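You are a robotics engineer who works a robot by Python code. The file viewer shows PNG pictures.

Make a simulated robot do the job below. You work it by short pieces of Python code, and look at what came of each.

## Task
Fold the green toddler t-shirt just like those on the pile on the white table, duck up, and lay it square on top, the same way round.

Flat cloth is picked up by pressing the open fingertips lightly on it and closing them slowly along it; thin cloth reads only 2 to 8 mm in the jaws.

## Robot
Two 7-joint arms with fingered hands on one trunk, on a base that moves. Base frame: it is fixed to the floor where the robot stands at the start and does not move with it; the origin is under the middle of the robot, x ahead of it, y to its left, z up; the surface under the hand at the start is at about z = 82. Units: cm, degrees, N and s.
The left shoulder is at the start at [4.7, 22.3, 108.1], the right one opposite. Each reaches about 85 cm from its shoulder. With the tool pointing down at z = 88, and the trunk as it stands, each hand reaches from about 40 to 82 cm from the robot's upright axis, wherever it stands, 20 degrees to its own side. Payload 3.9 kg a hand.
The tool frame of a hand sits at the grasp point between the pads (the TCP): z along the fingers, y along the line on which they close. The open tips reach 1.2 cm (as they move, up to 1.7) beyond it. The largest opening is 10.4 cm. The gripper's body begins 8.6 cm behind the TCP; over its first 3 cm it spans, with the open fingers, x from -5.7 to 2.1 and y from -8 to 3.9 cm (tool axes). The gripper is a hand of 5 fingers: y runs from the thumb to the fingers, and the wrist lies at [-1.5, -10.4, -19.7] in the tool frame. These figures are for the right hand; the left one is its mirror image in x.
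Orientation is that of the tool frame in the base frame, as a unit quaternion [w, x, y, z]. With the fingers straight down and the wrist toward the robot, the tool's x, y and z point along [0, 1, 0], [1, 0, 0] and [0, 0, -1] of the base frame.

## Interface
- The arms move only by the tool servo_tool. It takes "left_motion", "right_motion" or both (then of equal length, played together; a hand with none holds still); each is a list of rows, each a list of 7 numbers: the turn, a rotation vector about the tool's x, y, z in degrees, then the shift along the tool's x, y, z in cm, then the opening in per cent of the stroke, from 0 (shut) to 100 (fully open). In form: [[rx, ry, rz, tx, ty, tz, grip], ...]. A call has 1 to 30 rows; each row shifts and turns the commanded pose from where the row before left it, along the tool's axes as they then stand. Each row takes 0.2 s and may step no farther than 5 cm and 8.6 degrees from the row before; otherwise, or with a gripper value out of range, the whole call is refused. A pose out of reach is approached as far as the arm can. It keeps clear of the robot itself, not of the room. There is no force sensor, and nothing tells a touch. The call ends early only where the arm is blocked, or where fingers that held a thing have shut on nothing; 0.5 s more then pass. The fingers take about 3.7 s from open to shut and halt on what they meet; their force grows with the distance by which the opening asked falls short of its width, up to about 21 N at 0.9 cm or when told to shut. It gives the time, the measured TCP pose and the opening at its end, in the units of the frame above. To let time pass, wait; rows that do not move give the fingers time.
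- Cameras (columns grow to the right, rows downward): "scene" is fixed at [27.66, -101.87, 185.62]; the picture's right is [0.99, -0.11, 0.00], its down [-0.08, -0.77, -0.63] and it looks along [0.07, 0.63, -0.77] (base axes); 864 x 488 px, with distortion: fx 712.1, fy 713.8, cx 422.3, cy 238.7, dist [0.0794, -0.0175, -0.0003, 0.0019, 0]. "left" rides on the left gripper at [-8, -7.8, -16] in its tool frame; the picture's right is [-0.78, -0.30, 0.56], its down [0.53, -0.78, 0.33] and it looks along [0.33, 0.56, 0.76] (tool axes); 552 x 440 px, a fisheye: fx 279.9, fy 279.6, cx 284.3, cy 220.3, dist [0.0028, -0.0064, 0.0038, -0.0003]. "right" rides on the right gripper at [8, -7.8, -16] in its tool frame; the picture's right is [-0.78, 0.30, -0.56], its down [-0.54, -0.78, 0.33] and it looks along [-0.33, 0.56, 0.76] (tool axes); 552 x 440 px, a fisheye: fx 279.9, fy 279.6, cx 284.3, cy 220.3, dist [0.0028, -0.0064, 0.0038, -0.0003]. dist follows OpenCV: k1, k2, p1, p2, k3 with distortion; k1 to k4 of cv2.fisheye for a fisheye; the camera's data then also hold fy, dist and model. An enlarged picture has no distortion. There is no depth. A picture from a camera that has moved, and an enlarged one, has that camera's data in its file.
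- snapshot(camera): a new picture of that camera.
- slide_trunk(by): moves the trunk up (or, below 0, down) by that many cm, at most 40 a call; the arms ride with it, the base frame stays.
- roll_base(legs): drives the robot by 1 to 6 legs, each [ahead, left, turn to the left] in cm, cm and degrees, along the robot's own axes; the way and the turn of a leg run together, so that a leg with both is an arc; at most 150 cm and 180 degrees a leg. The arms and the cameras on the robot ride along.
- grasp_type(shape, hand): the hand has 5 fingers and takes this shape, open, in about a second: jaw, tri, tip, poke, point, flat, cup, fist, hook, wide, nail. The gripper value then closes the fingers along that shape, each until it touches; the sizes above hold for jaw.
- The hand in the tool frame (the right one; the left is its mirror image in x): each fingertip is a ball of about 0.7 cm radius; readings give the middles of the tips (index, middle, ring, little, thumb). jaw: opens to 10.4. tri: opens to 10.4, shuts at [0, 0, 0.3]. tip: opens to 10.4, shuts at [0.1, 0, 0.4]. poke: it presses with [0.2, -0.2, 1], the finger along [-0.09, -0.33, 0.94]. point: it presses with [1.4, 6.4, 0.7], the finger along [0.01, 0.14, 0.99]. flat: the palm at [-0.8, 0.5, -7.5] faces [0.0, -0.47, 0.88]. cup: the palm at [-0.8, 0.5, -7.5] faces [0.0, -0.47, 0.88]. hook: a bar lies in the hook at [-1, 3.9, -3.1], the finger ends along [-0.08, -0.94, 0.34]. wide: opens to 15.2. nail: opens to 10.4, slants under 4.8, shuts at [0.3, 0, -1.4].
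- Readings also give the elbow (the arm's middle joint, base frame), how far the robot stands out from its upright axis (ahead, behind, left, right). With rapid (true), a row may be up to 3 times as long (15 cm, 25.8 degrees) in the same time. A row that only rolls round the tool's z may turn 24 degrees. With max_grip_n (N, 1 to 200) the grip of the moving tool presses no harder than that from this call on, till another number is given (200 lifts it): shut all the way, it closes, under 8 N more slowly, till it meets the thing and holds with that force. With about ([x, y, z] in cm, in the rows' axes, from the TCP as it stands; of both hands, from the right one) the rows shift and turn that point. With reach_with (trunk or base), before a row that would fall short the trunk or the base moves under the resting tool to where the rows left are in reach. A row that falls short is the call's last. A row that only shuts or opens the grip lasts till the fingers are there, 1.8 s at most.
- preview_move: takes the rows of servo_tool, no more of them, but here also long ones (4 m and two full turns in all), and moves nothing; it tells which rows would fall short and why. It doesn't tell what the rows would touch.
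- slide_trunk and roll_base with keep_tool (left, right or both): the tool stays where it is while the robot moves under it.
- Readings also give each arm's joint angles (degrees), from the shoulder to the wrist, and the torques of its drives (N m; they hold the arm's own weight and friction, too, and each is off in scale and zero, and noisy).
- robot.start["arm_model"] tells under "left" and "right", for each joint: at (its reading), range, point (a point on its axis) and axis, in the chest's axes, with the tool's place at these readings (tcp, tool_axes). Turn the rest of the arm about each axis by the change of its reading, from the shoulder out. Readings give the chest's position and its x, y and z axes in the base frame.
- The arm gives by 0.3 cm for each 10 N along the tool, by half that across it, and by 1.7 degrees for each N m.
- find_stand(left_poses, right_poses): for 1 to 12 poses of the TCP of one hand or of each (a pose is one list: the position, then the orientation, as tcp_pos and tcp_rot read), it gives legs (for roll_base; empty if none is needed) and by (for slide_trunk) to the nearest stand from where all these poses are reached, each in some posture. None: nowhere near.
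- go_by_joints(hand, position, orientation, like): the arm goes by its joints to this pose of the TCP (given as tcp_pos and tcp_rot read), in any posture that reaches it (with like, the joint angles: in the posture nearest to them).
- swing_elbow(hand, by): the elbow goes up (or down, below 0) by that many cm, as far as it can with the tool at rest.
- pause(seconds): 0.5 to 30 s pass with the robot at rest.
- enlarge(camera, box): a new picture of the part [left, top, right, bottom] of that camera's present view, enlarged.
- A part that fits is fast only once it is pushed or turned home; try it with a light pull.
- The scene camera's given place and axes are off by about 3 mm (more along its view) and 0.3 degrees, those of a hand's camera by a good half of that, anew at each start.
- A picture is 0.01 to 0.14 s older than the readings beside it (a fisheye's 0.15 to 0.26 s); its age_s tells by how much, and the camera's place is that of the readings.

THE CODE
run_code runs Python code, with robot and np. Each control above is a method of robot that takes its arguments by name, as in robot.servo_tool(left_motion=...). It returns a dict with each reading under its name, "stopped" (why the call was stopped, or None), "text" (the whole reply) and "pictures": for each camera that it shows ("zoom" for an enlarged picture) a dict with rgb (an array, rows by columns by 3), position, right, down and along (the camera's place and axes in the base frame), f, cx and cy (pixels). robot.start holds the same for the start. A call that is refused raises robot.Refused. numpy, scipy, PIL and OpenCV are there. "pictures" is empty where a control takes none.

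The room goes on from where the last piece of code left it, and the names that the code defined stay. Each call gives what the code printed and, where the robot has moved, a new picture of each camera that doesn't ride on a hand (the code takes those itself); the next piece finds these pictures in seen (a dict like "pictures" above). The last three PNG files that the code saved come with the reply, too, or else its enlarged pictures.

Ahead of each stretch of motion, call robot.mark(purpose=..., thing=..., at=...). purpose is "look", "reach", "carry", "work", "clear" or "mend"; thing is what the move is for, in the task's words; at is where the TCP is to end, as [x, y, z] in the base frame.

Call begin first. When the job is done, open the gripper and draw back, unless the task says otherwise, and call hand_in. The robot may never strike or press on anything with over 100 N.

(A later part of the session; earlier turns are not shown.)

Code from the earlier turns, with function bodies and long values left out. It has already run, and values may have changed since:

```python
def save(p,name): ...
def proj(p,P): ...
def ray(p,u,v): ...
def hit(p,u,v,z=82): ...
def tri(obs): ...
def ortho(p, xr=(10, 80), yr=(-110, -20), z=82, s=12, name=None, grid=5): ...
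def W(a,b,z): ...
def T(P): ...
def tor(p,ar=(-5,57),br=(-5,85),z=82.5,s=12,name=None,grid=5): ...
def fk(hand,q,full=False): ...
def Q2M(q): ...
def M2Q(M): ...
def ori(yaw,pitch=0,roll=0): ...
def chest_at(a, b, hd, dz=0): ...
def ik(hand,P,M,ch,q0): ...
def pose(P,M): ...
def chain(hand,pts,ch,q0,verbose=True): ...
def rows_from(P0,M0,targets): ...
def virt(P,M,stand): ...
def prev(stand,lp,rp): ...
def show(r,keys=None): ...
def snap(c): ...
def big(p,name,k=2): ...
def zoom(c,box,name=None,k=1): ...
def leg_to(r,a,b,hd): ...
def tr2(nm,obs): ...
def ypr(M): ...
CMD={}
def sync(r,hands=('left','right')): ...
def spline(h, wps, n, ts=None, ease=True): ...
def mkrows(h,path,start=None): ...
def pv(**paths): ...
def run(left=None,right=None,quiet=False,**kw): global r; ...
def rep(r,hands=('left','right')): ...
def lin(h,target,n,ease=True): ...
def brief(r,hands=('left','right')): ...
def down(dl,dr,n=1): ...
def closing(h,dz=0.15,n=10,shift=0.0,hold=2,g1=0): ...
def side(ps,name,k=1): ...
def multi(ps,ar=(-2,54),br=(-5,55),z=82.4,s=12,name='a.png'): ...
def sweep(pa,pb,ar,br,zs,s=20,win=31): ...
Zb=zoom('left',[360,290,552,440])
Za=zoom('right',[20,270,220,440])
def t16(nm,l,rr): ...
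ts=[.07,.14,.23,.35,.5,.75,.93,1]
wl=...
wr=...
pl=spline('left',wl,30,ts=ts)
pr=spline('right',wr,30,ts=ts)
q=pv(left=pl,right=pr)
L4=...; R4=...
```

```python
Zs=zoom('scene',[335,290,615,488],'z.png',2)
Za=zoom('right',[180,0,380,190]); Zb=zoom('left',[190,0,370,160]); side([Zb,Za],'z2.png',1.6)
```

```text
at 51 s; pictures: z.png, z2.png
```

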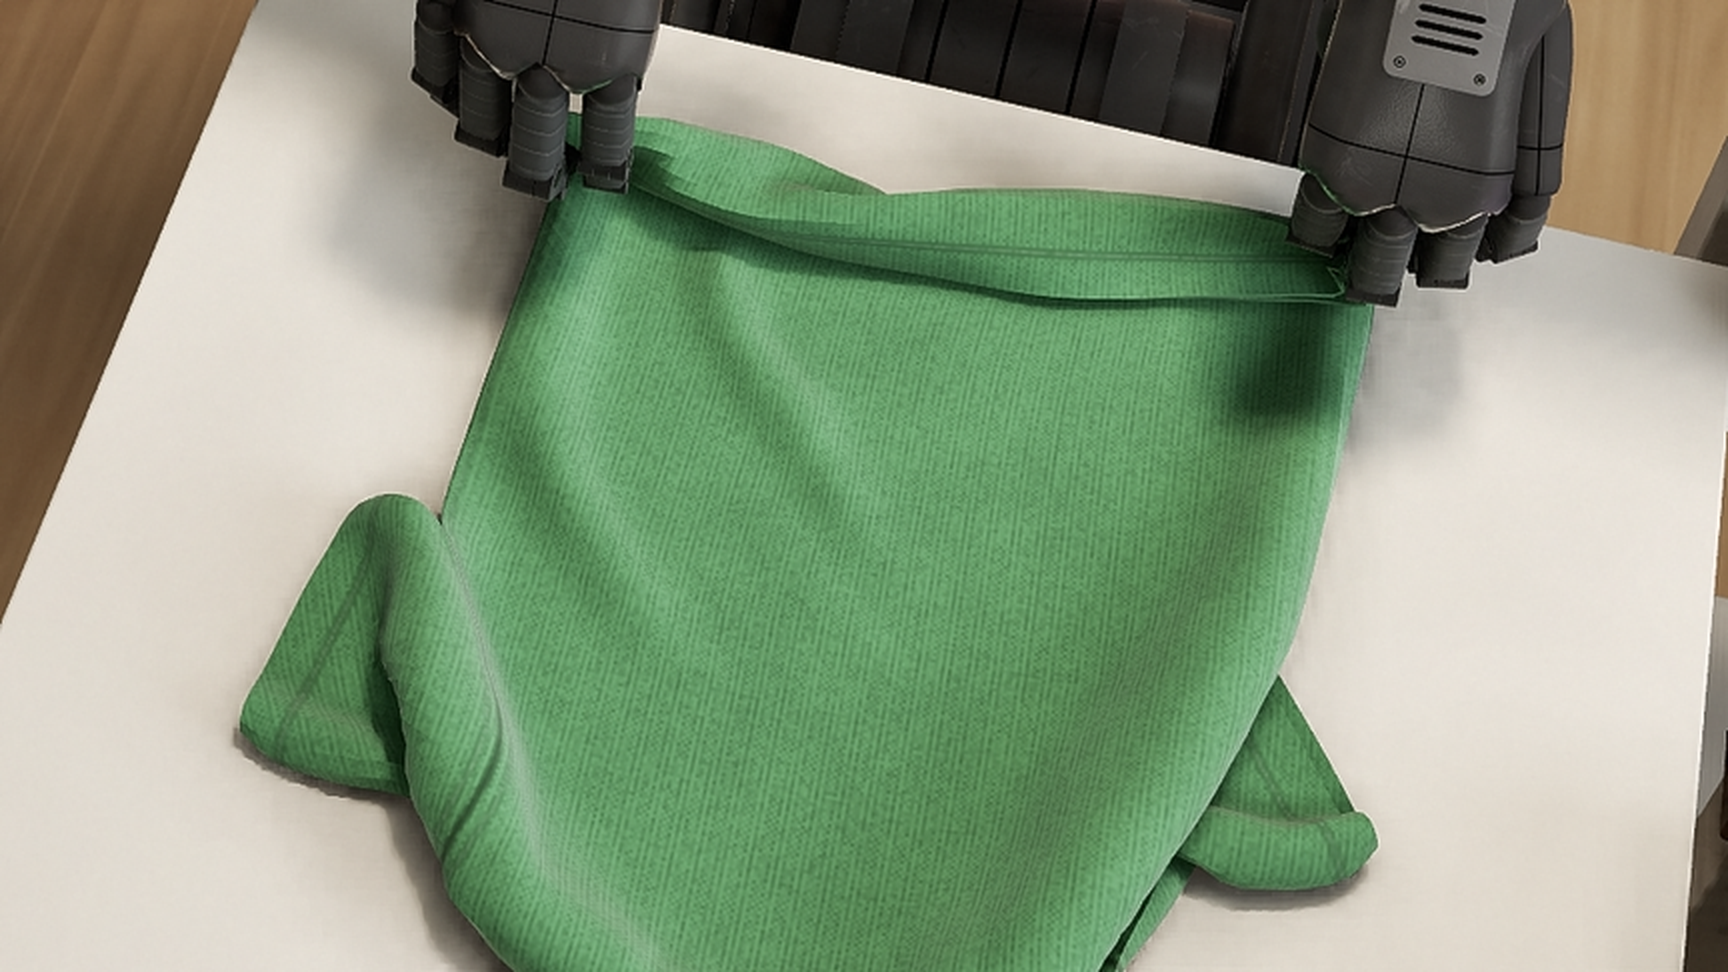

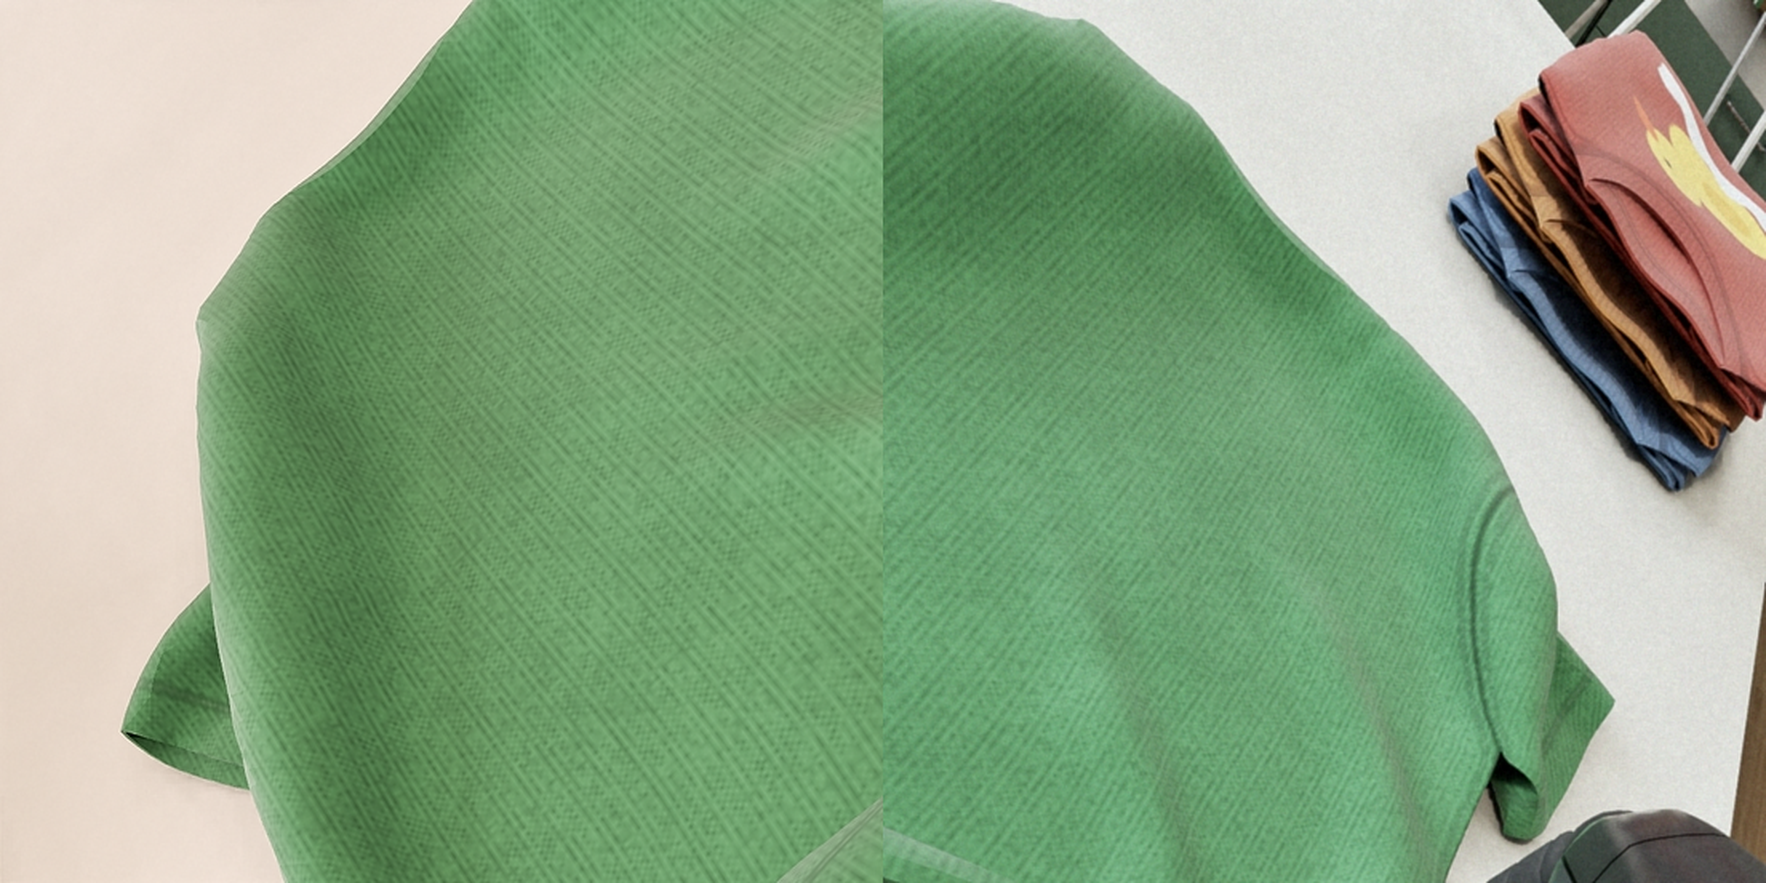

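```python
robot.mark(purpose='clear',thing='hem of the green t-shirt',at=[float(x) for x in W(13.4,4.6,84.7)])
pl=lin('left',[38.3,1.6,84.9,90,-17,0,50],10,ease=False); pr=lin('right',[13.4,4.6,84.7,90,-8,0,50],10,ease=False)
q=pv(left=pl,right=pr)
if 'every row' in q['text']:
    run(pl,pr)
    R4=snap('right'); L4=snap('left'); side([L4,R4],'h.png',1.6)
    Zs=zoom('scene',[335,290,615,488],'z.png',2)
```

```text
every row is in reach

left t 53.6 at [38.39, 1.41, 85.03, 90.13, -17.06, -0.16] err [0.09, -0.19, 0.13, 0.13, -0.06, -0.16] gap 5.16
   q [113.4, 48.8, -111.0, 138.8, 70.1, -76.7, 93.8] tau [10.34, -0.46, 5.28, -0.8, -0.35, 0.12, -0.01]
   tips [[-0.56, 3.49, 0.39], [1.1, 3.28, 0.32], [2.66, 3.29, 0.01], [4.35, 3.6, -1.2], [0.07, -3.43, 0.28]]
right t 53.6 at [13.56, 4.5, 84.89, 89.93, -8.03, -0.09] err [0.16, -0.1, 0.19, -0.07, -0.03, -0.09] gap 4.96
   q [77.4, 38.3, -75.2, 135.1, -129.2, 102.2, -94.0] tau [10.49, 0.11, 5.94, 0.87, -0.67, 0.07, -0.02]
   tips [[0.6, 3.35, 0.37], [-1.12, 3.31, 0.4], [-2.8, 3.27, 0.01], [-4.3, 3.62, -1.32], [-0.06, -3.32, 0.32]]
at 54 s; pictures: scene, h.png, z.png
```

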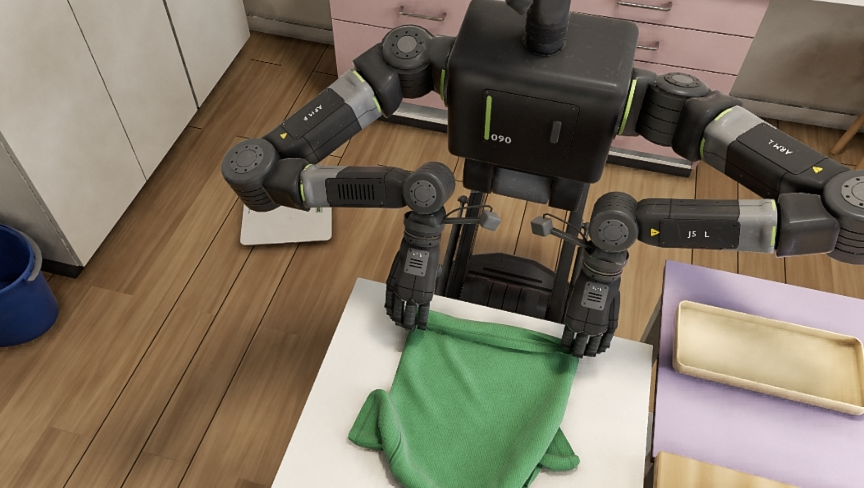

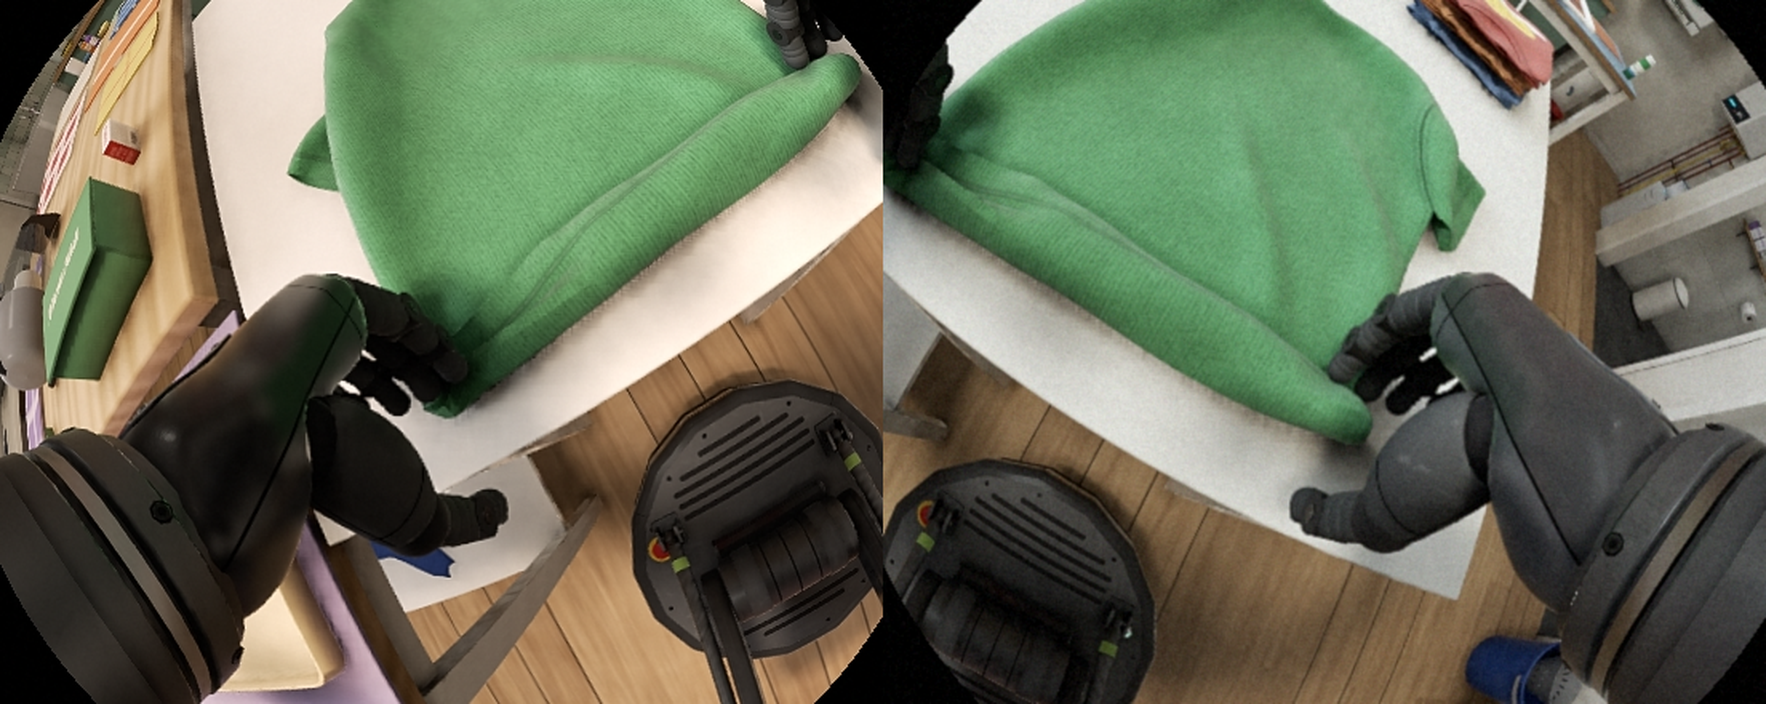

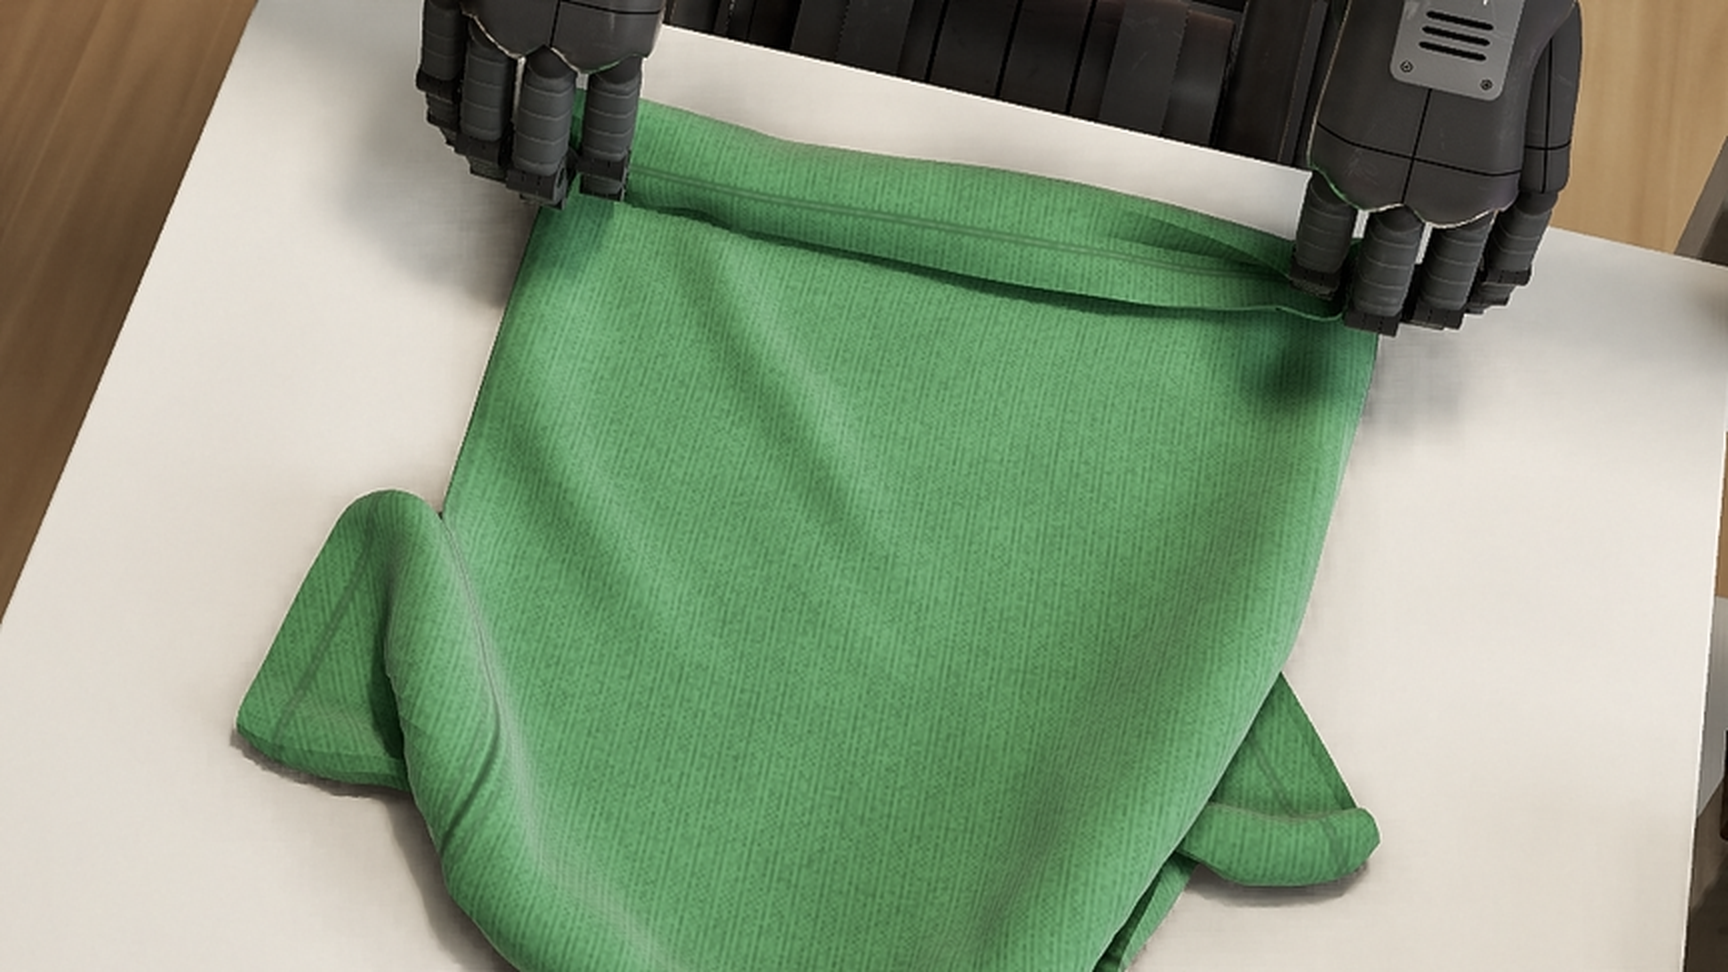

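```python
robot.mark(purpose='mend',thing='hem of the green t-shirt',at=[float(x) for x in W(14.6,-4.5,85.5)])
def by_tip(a,b,z,yaw,p,g,tip=(0,3.3,0.4),roll=0):
    M=ori(yaw,p,roll); P=T(W(a,b,z)-M@np.array(tip)); return [P[0],P[1],P[2],yaw,p,roll,g]
wl=[by_tip(37.6,6.5,85.0,90,-15,50),by_tip(37,8.8,84.2,90,-14,50),by_tip(37,7.5,83.4,90,-16,50),by_tip(37,3,83.35,90,-25,50),by_tip(37,-2.0,83.3,90,-35,50)]
wr=[by_tip(13.8,8.6,84.3,90,-9,50),by_tip(14.6,9.8,83.9,90,-10,50),by_tip(14.6,8.5,83.35,90,-13,50),by_tip(14.6,3.5,83.3,90,-22,50),by_tip(14.6,-2.0,83.25,90,-32,50)]
ts=[.13,.26,.38,.68,1]
pl=spline('left',wl,16,ts=ts); pr=spline('right',wr,16,ts=ts)
q=pv(left=pl,right=pr)
if 'every row' in q['text']:
    run(pl,pr)
    R4=snap('right'); L4=snap('left'); side([L4,R4],'h.png',1.6)
    Zs=zoom('scene',[335,290,615,488],'z.png',2)
```

```text
every row is in reach

left t 57.5 at [37.17, -4.71, 85.67, 90.09, -35.27, -0.09] err [0.17, -0.23, 0.15, 0.09, -0.27, -0.09] gap 5.19
   q [113.2, 46.3, -107.7, 136.5, 91.4, -77.9, 89.6] tau [10.81, -0.26, 5.22, -0.95, -0.04, 0.12, -0.05]
   tips [[-0.61, 3.41, 0.38], [1.1, 3.28, 0.32], [2.66, 3.29, 0.01], [4.35, 3.6, -1.2], [0.07, -3.43, 0.28]]
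right t 57.5 at [14.67, -4.76, 85.61, 90.15, -32.1, -0.12] err [0.07, -0.17, 0.27, 0.15, -0.1, -0.12] gap 5.13
   q [87.4, 36.7, -80.2, 134.7, -98.0, 98.9, -84.8] tau [9.98, 0.4, 6.16, -0.05, -0.15, 0.09, -0.04]
   tips [[0.6, 3.35, 0.37], [-1.12, 3.31, 0.4], [-2.8, 3.27, 0.01], [-4.3, 3.56, -1.14], [-0.05, -3.4, 0.31]]
at 58 s; pictures: scene, h.png, z.png
```

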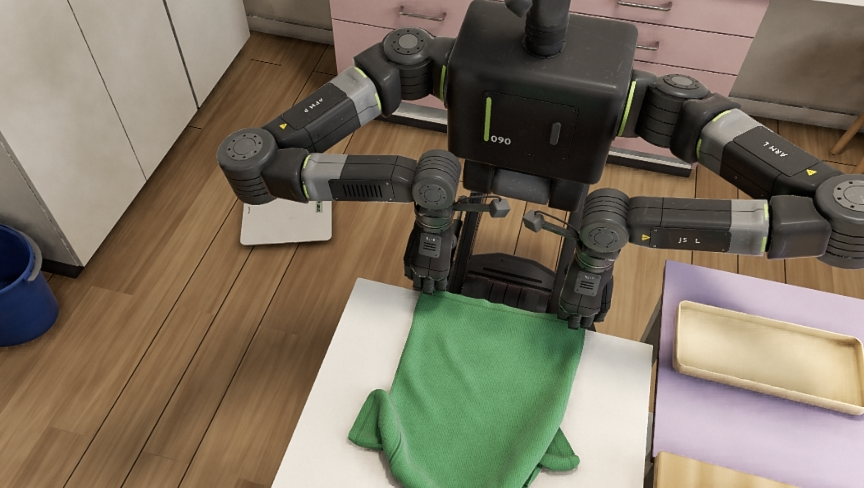

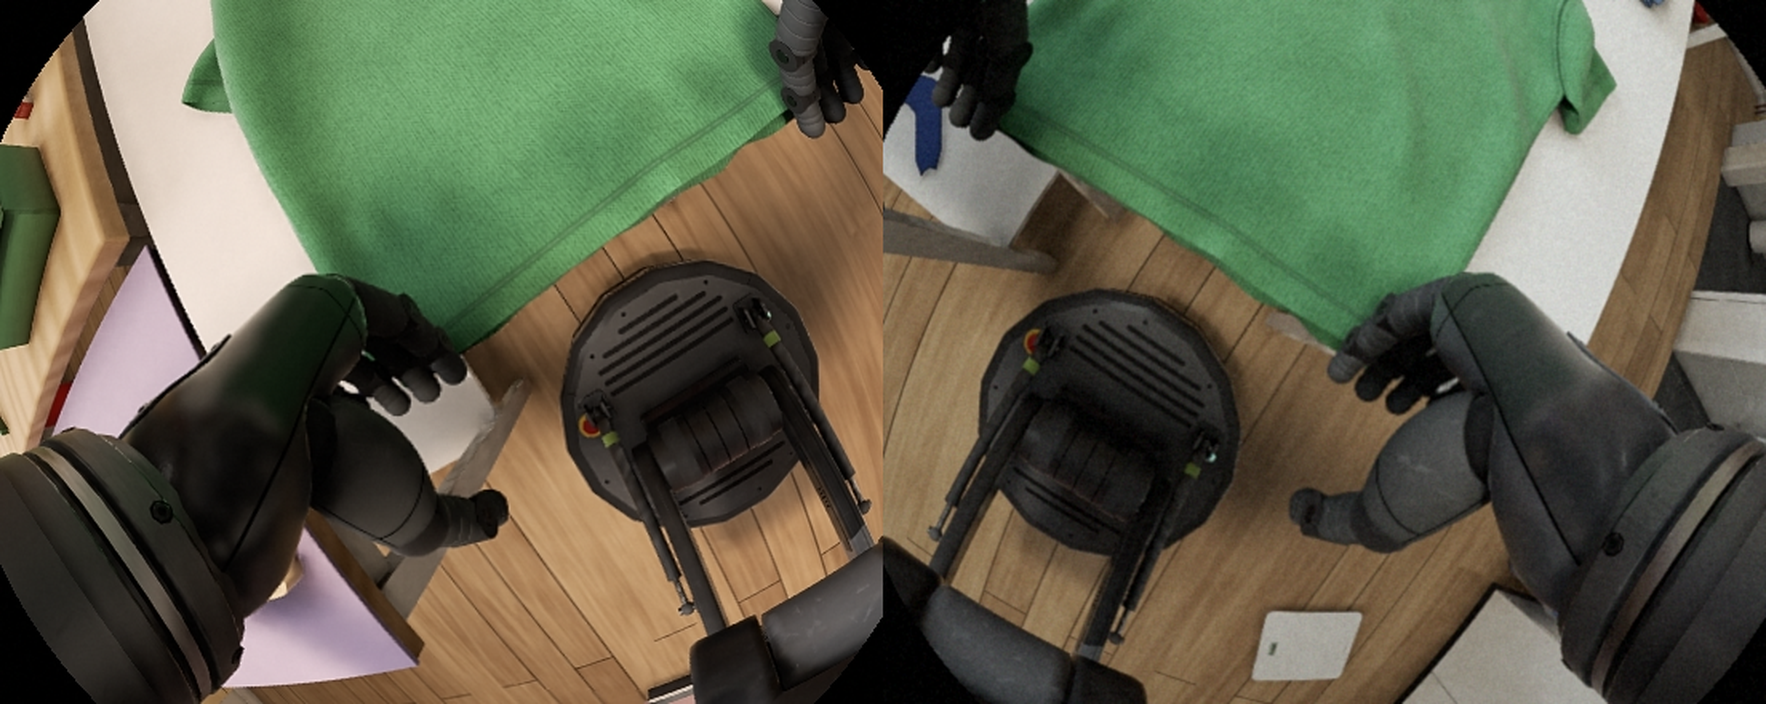

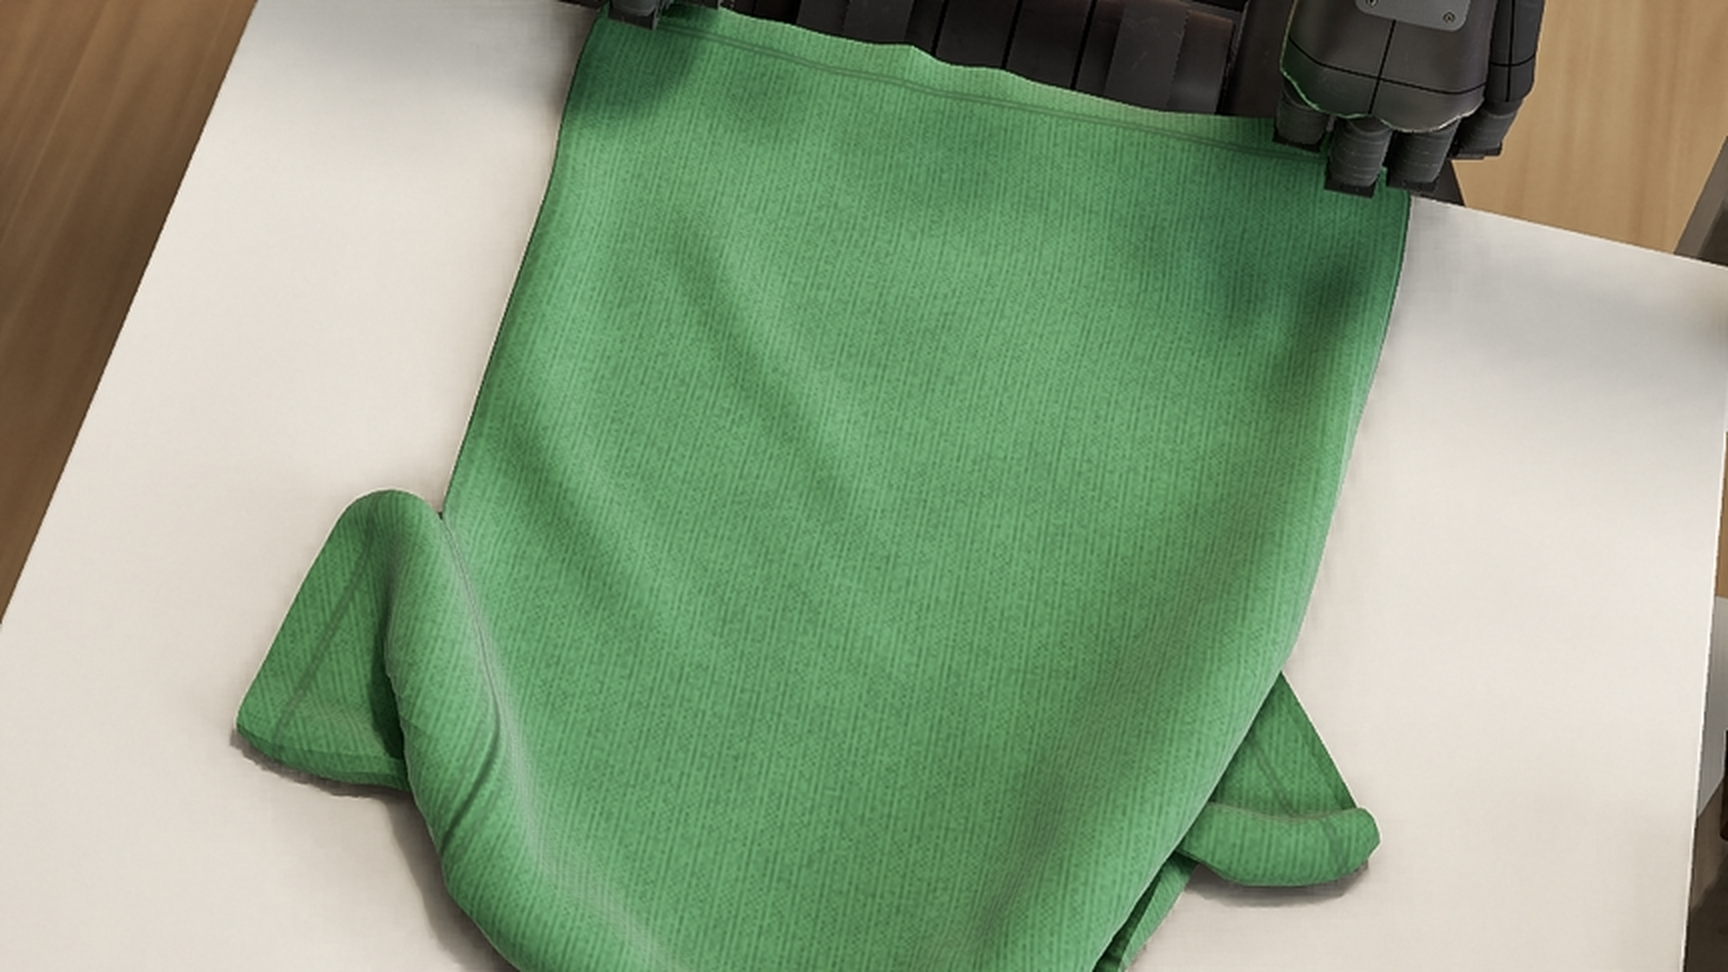

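```python
robot.mark(purpose='mend',thing='sleeves of the green t-shirt',at=[float(x) for x in W(9.3,26.5,83.2)])
pl=spline('left',[[37.5,-3,90,90,-28,0,50],[39.5,12,95,90,-3,0,48],[40.3,24,91,90,0,0,46]],14,ts=[.2,.6,1])
pr=spline('right',[[14,-3,90,90,-25,0,50],[10.5,13,95,90,-2,0,48],[9,26.5,91,90,0,0,46]],14,ts=[.2,.6,1])
q=pv(left=pl,right=pr)
if 'every row' in q['text']:
    run(pl,pr)
    R4=snap('right'); L4=snap('left'); side([L4,R4],'h.png',1.6)
    multi([R4,L4,snap('scene')],br=(-5,55),s=11,z=82.6)
```

```text
every row is in reach

left t 60.9 at [40.47, 23.82, 91.16, 90.1, -0.27, 0.18] err [0.17, -0.18, 0.16, 0.1, -0.27, 0.18] gap 4.9
   q [113.9, 43.4, -106.2, 105.0, 65.7, -66.6, 69.7] tau [15.1, -0.52, 6.71, -1.3, -0.74, 0.35, 0.05]
   tips [[-0.65, 3.23, 0.42], [1.13, 3.17, 0.44], [2.63, 3.17, 0.06], [4.29, 3.44, -1.17], [0.04, -3.21, 0.23]]
right t 60.9 at [9.21, 26.37, 91.32, 89.77, 0.07, 0.25] err [0.21, -0.13, 0.32, -0.23, 0.07, 0.25] gap 4.87
   q [95.6, 36.9, -82.1, 96.4, -122.4, 77.1, -120.1] tau [13.37, 0.19, 7.84, 0.19, -0.9, -0.28, 0.05]
   tips [[0.6, 3.11, 0.38], [-1.09, 3.1, 0.4], [-2.75, 3.2, 0.03], [-4.32, 3.32, -1.21], [0.07, -3.17, 0.34]]
at 61 s; pictures: scene, h.png, a.png
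```

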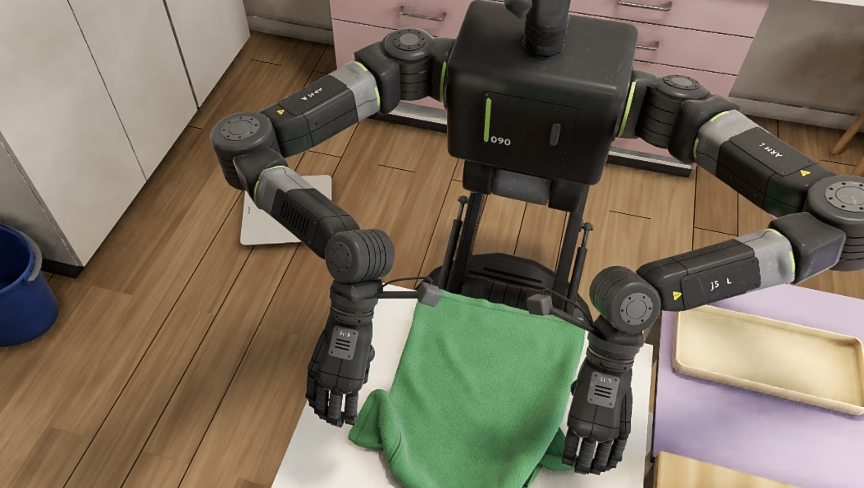

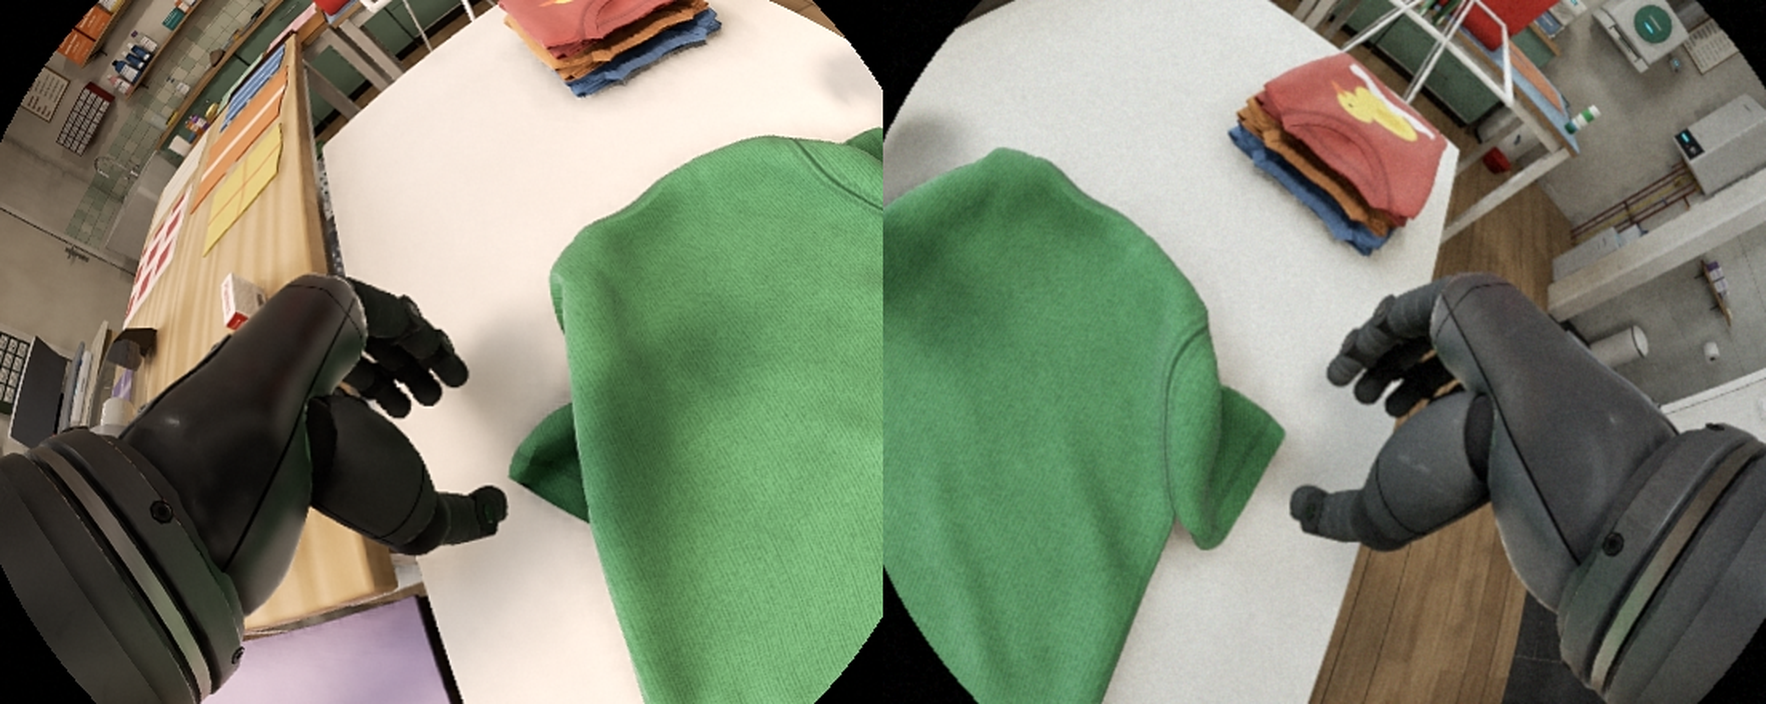

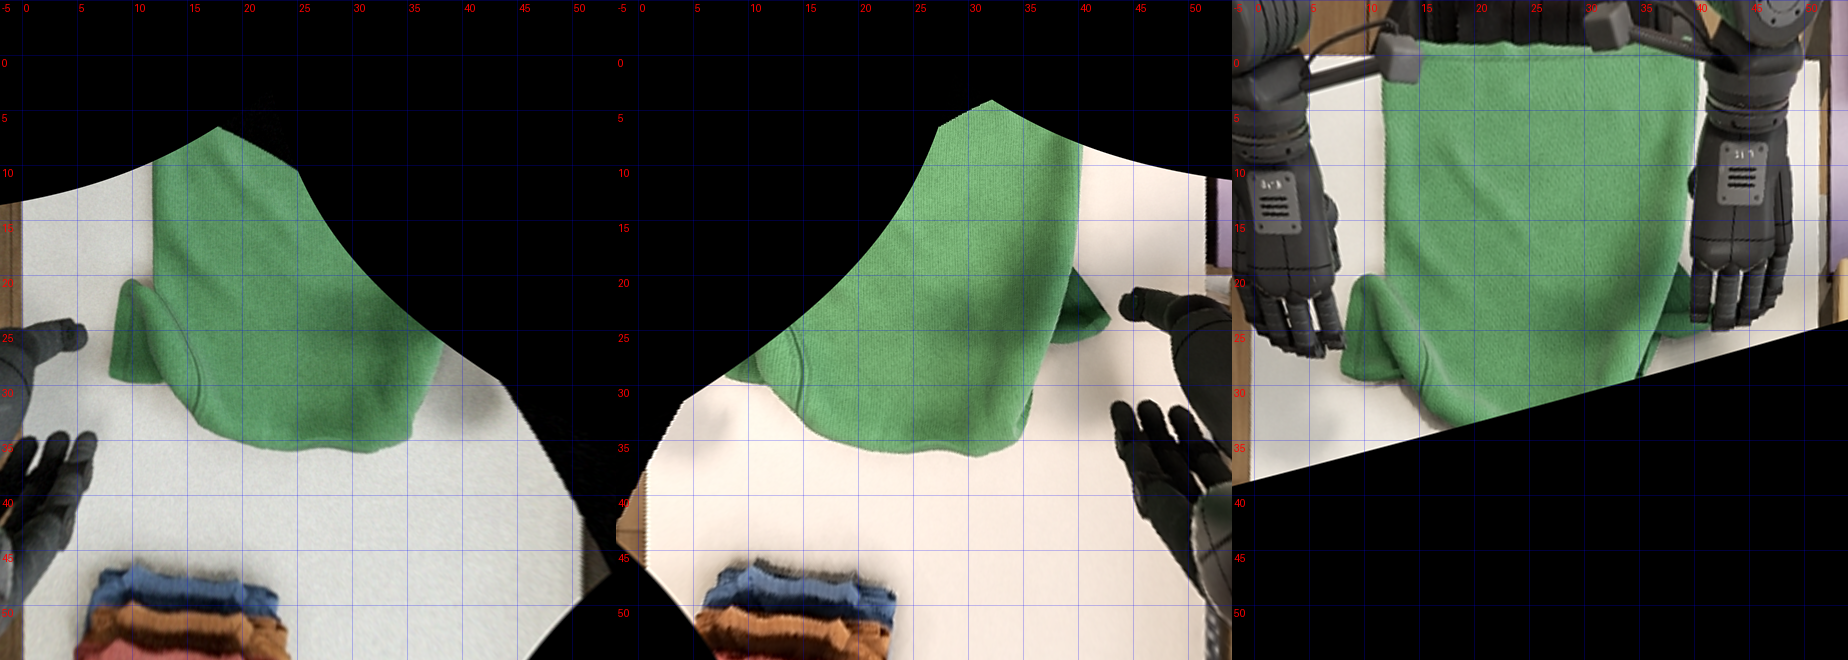

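```python
def seq(h,*fs):
    c=CMD[h].copy(); out=[]
    for f in fs:
        p=np.array(f(h)); out.append(p); CMD[h]=p[-1].copy()
    CMD[h]=c; return np.vstack(out)
pl=seq('left',lambda h:lin(h,[39.7,24.35,83.05,90,0,0,46],7),lambda h:closing(h,dz=0.12,n=14,hold=3))
pr=seq('right',lambda h:lin(h,[9.25,27.2,82.95,90,0,0,46],7),lambda h:closing(h,dz=0.12,n=14,hold=3))
run(pl,pr)
Za=zoom('right',[200,190,370,360]); Zb=zoom('left',[200,190,370,360]); side([Zb,Za],'z.png',1.5)
```

```text
left t 67.4 at [39.74, 24.16, 83.19, 90.1, -0.15, 0.2] err [0.04, -0.19, 0.26, 0.1, -0.15, 0.2] gap 0.64
   q [106.3, 41.0, -111.0, 103.4, 55.6, -60.4, 76.9] tau [14.58, -0.1, 5.81, -1.03, -0.5, 0.03, -0.04]
   tips [[-0.48, 1.08, 0.43], [1.15, 1.03, 0.31], [2.62, 0.5, 0.02], [4.22, 0.74, -1.23], [-0.08, -0.35, 0.05]]
right t 67.4 at [9.33, 27.08, 83.23, 89.88, 0.2, 0.15] err [0.08, -0.12, 0.4, -0.12, 0.2, 0.15] gap 0.29
   q [88.0, 35.9, -85.8, 94.0, -130.2, 69.7, -117.1] tau [12.63, 0.11, 6.51, 0.61, -0.45, -0.14, -0.01]
   tips [[0.87, 1.2, 0.54], [-1.11, 0.41, 0.11], [-2.84, 0.44, 0.14], [-4.28, 0.64, -1.2], [0.03, 0.04, -0.1]]
at 67 s; pictures: scene, z.png
```

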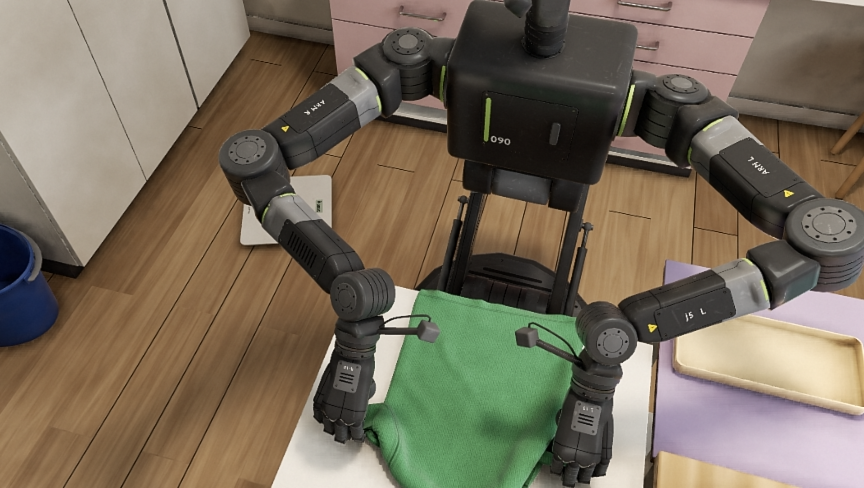

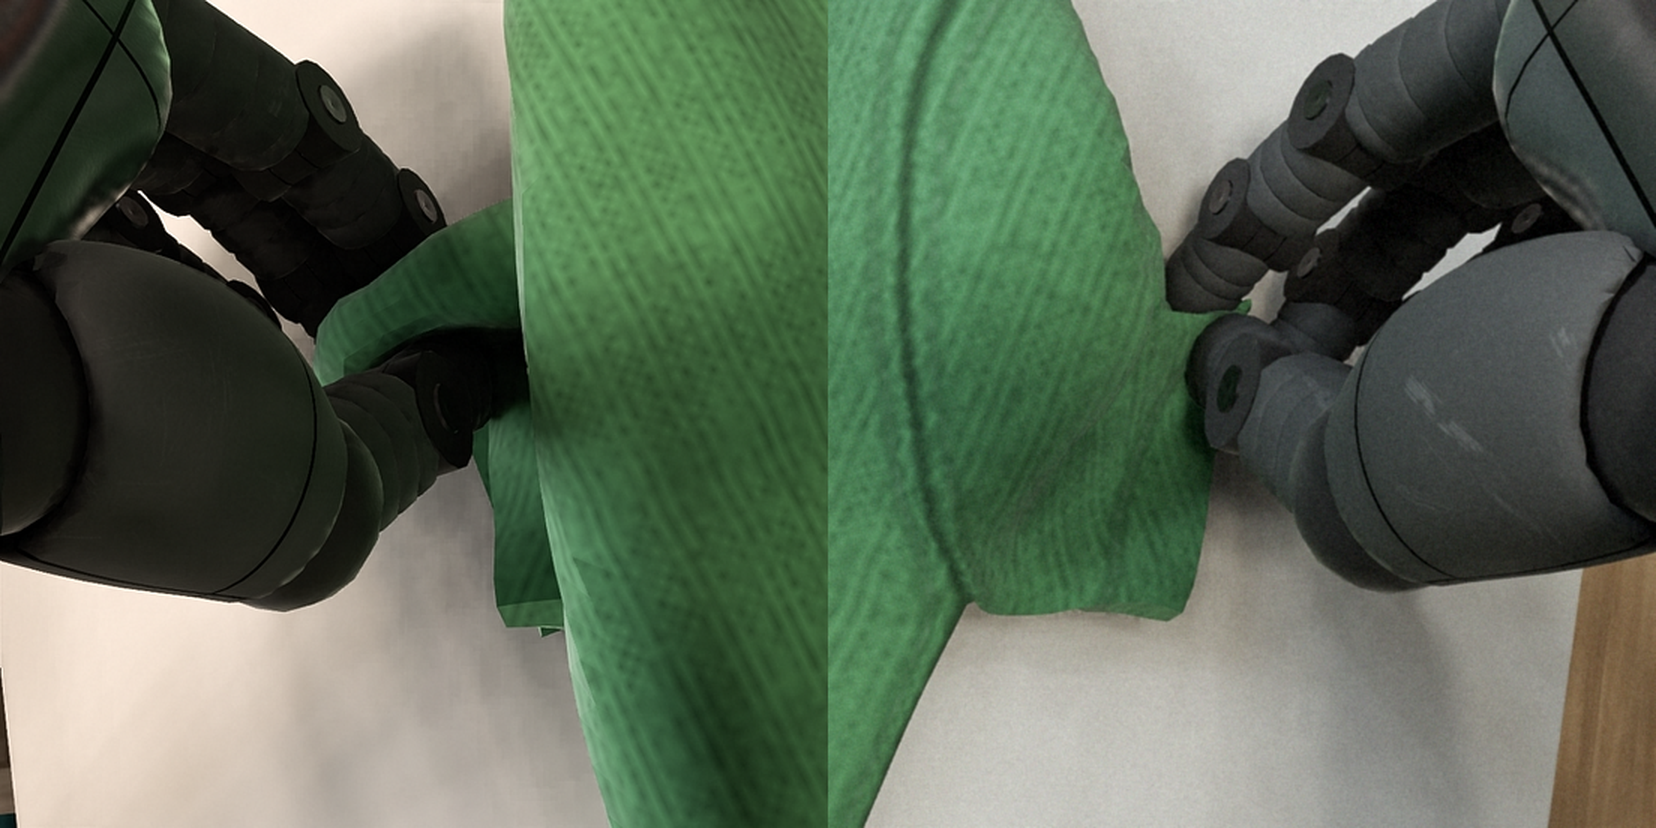

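```python
pl=spline('left',[[40.5,24.6,84.5,90,0,0,0],[46,27,85.3,90,0,0,0]],10,ts=[.25,1])
pr=spline('right',[[8.9,27.2,84.0,90,0,0,0],[5.0,27.5,84.6,90,0,0,0]],10,ts=[.25,1])
run(pl,pr)
R4=snap('right'); L4=snap('left'); side([L4,R4],'h.png',1.6)
multi([R4,L4,snap('scene')],br=(-5,55),s=11,z=82.6)
```

```text
left t 69.9 at [46.16, 26.83, 85.38, 89.99, -0.27, 0.18] err [0.16, -0.17, 0.08, -0.01, -0.27, 0.18] gap 0.61
   q [108.7, 47.4, -110.9, 98.0, 62.5, -55.9, 63.5] tau [15.11, -0.38, 7.23, -0.83, -0.67, 0.33, 0.05]
   tips [[-0.48, 1.08, 0.43], [1.15, 1.03, 0.31], [2.62, 0.5, 0.02], [4.22, 0.74, -1.23], [-0.08, -0.35, 0.05]]
right t 69.9 at [5.14, 27.38, 84.88, 89.88, 0.07, 0.25] err [0.14, -0.12, 0.28, -0.12, 0.07, 0.25] gap 0.09
   q [89.3, 41.4, -84.6, 94.6, -126.6, 68.2, -122.4] tau [13.22, 0.63, 7.75, 0.07, -0.84, -0.32, -0.03]
   tips [[0.86, 1.23, 0.46], [-1.11, 0.41, 0.11], [-2.78, 0.34, 0.11], [-4.23, 0.38, -1.18], [-0.04, 0.03, -0.09]]
at 70 s; pictures: scene, h.png, a.png
```

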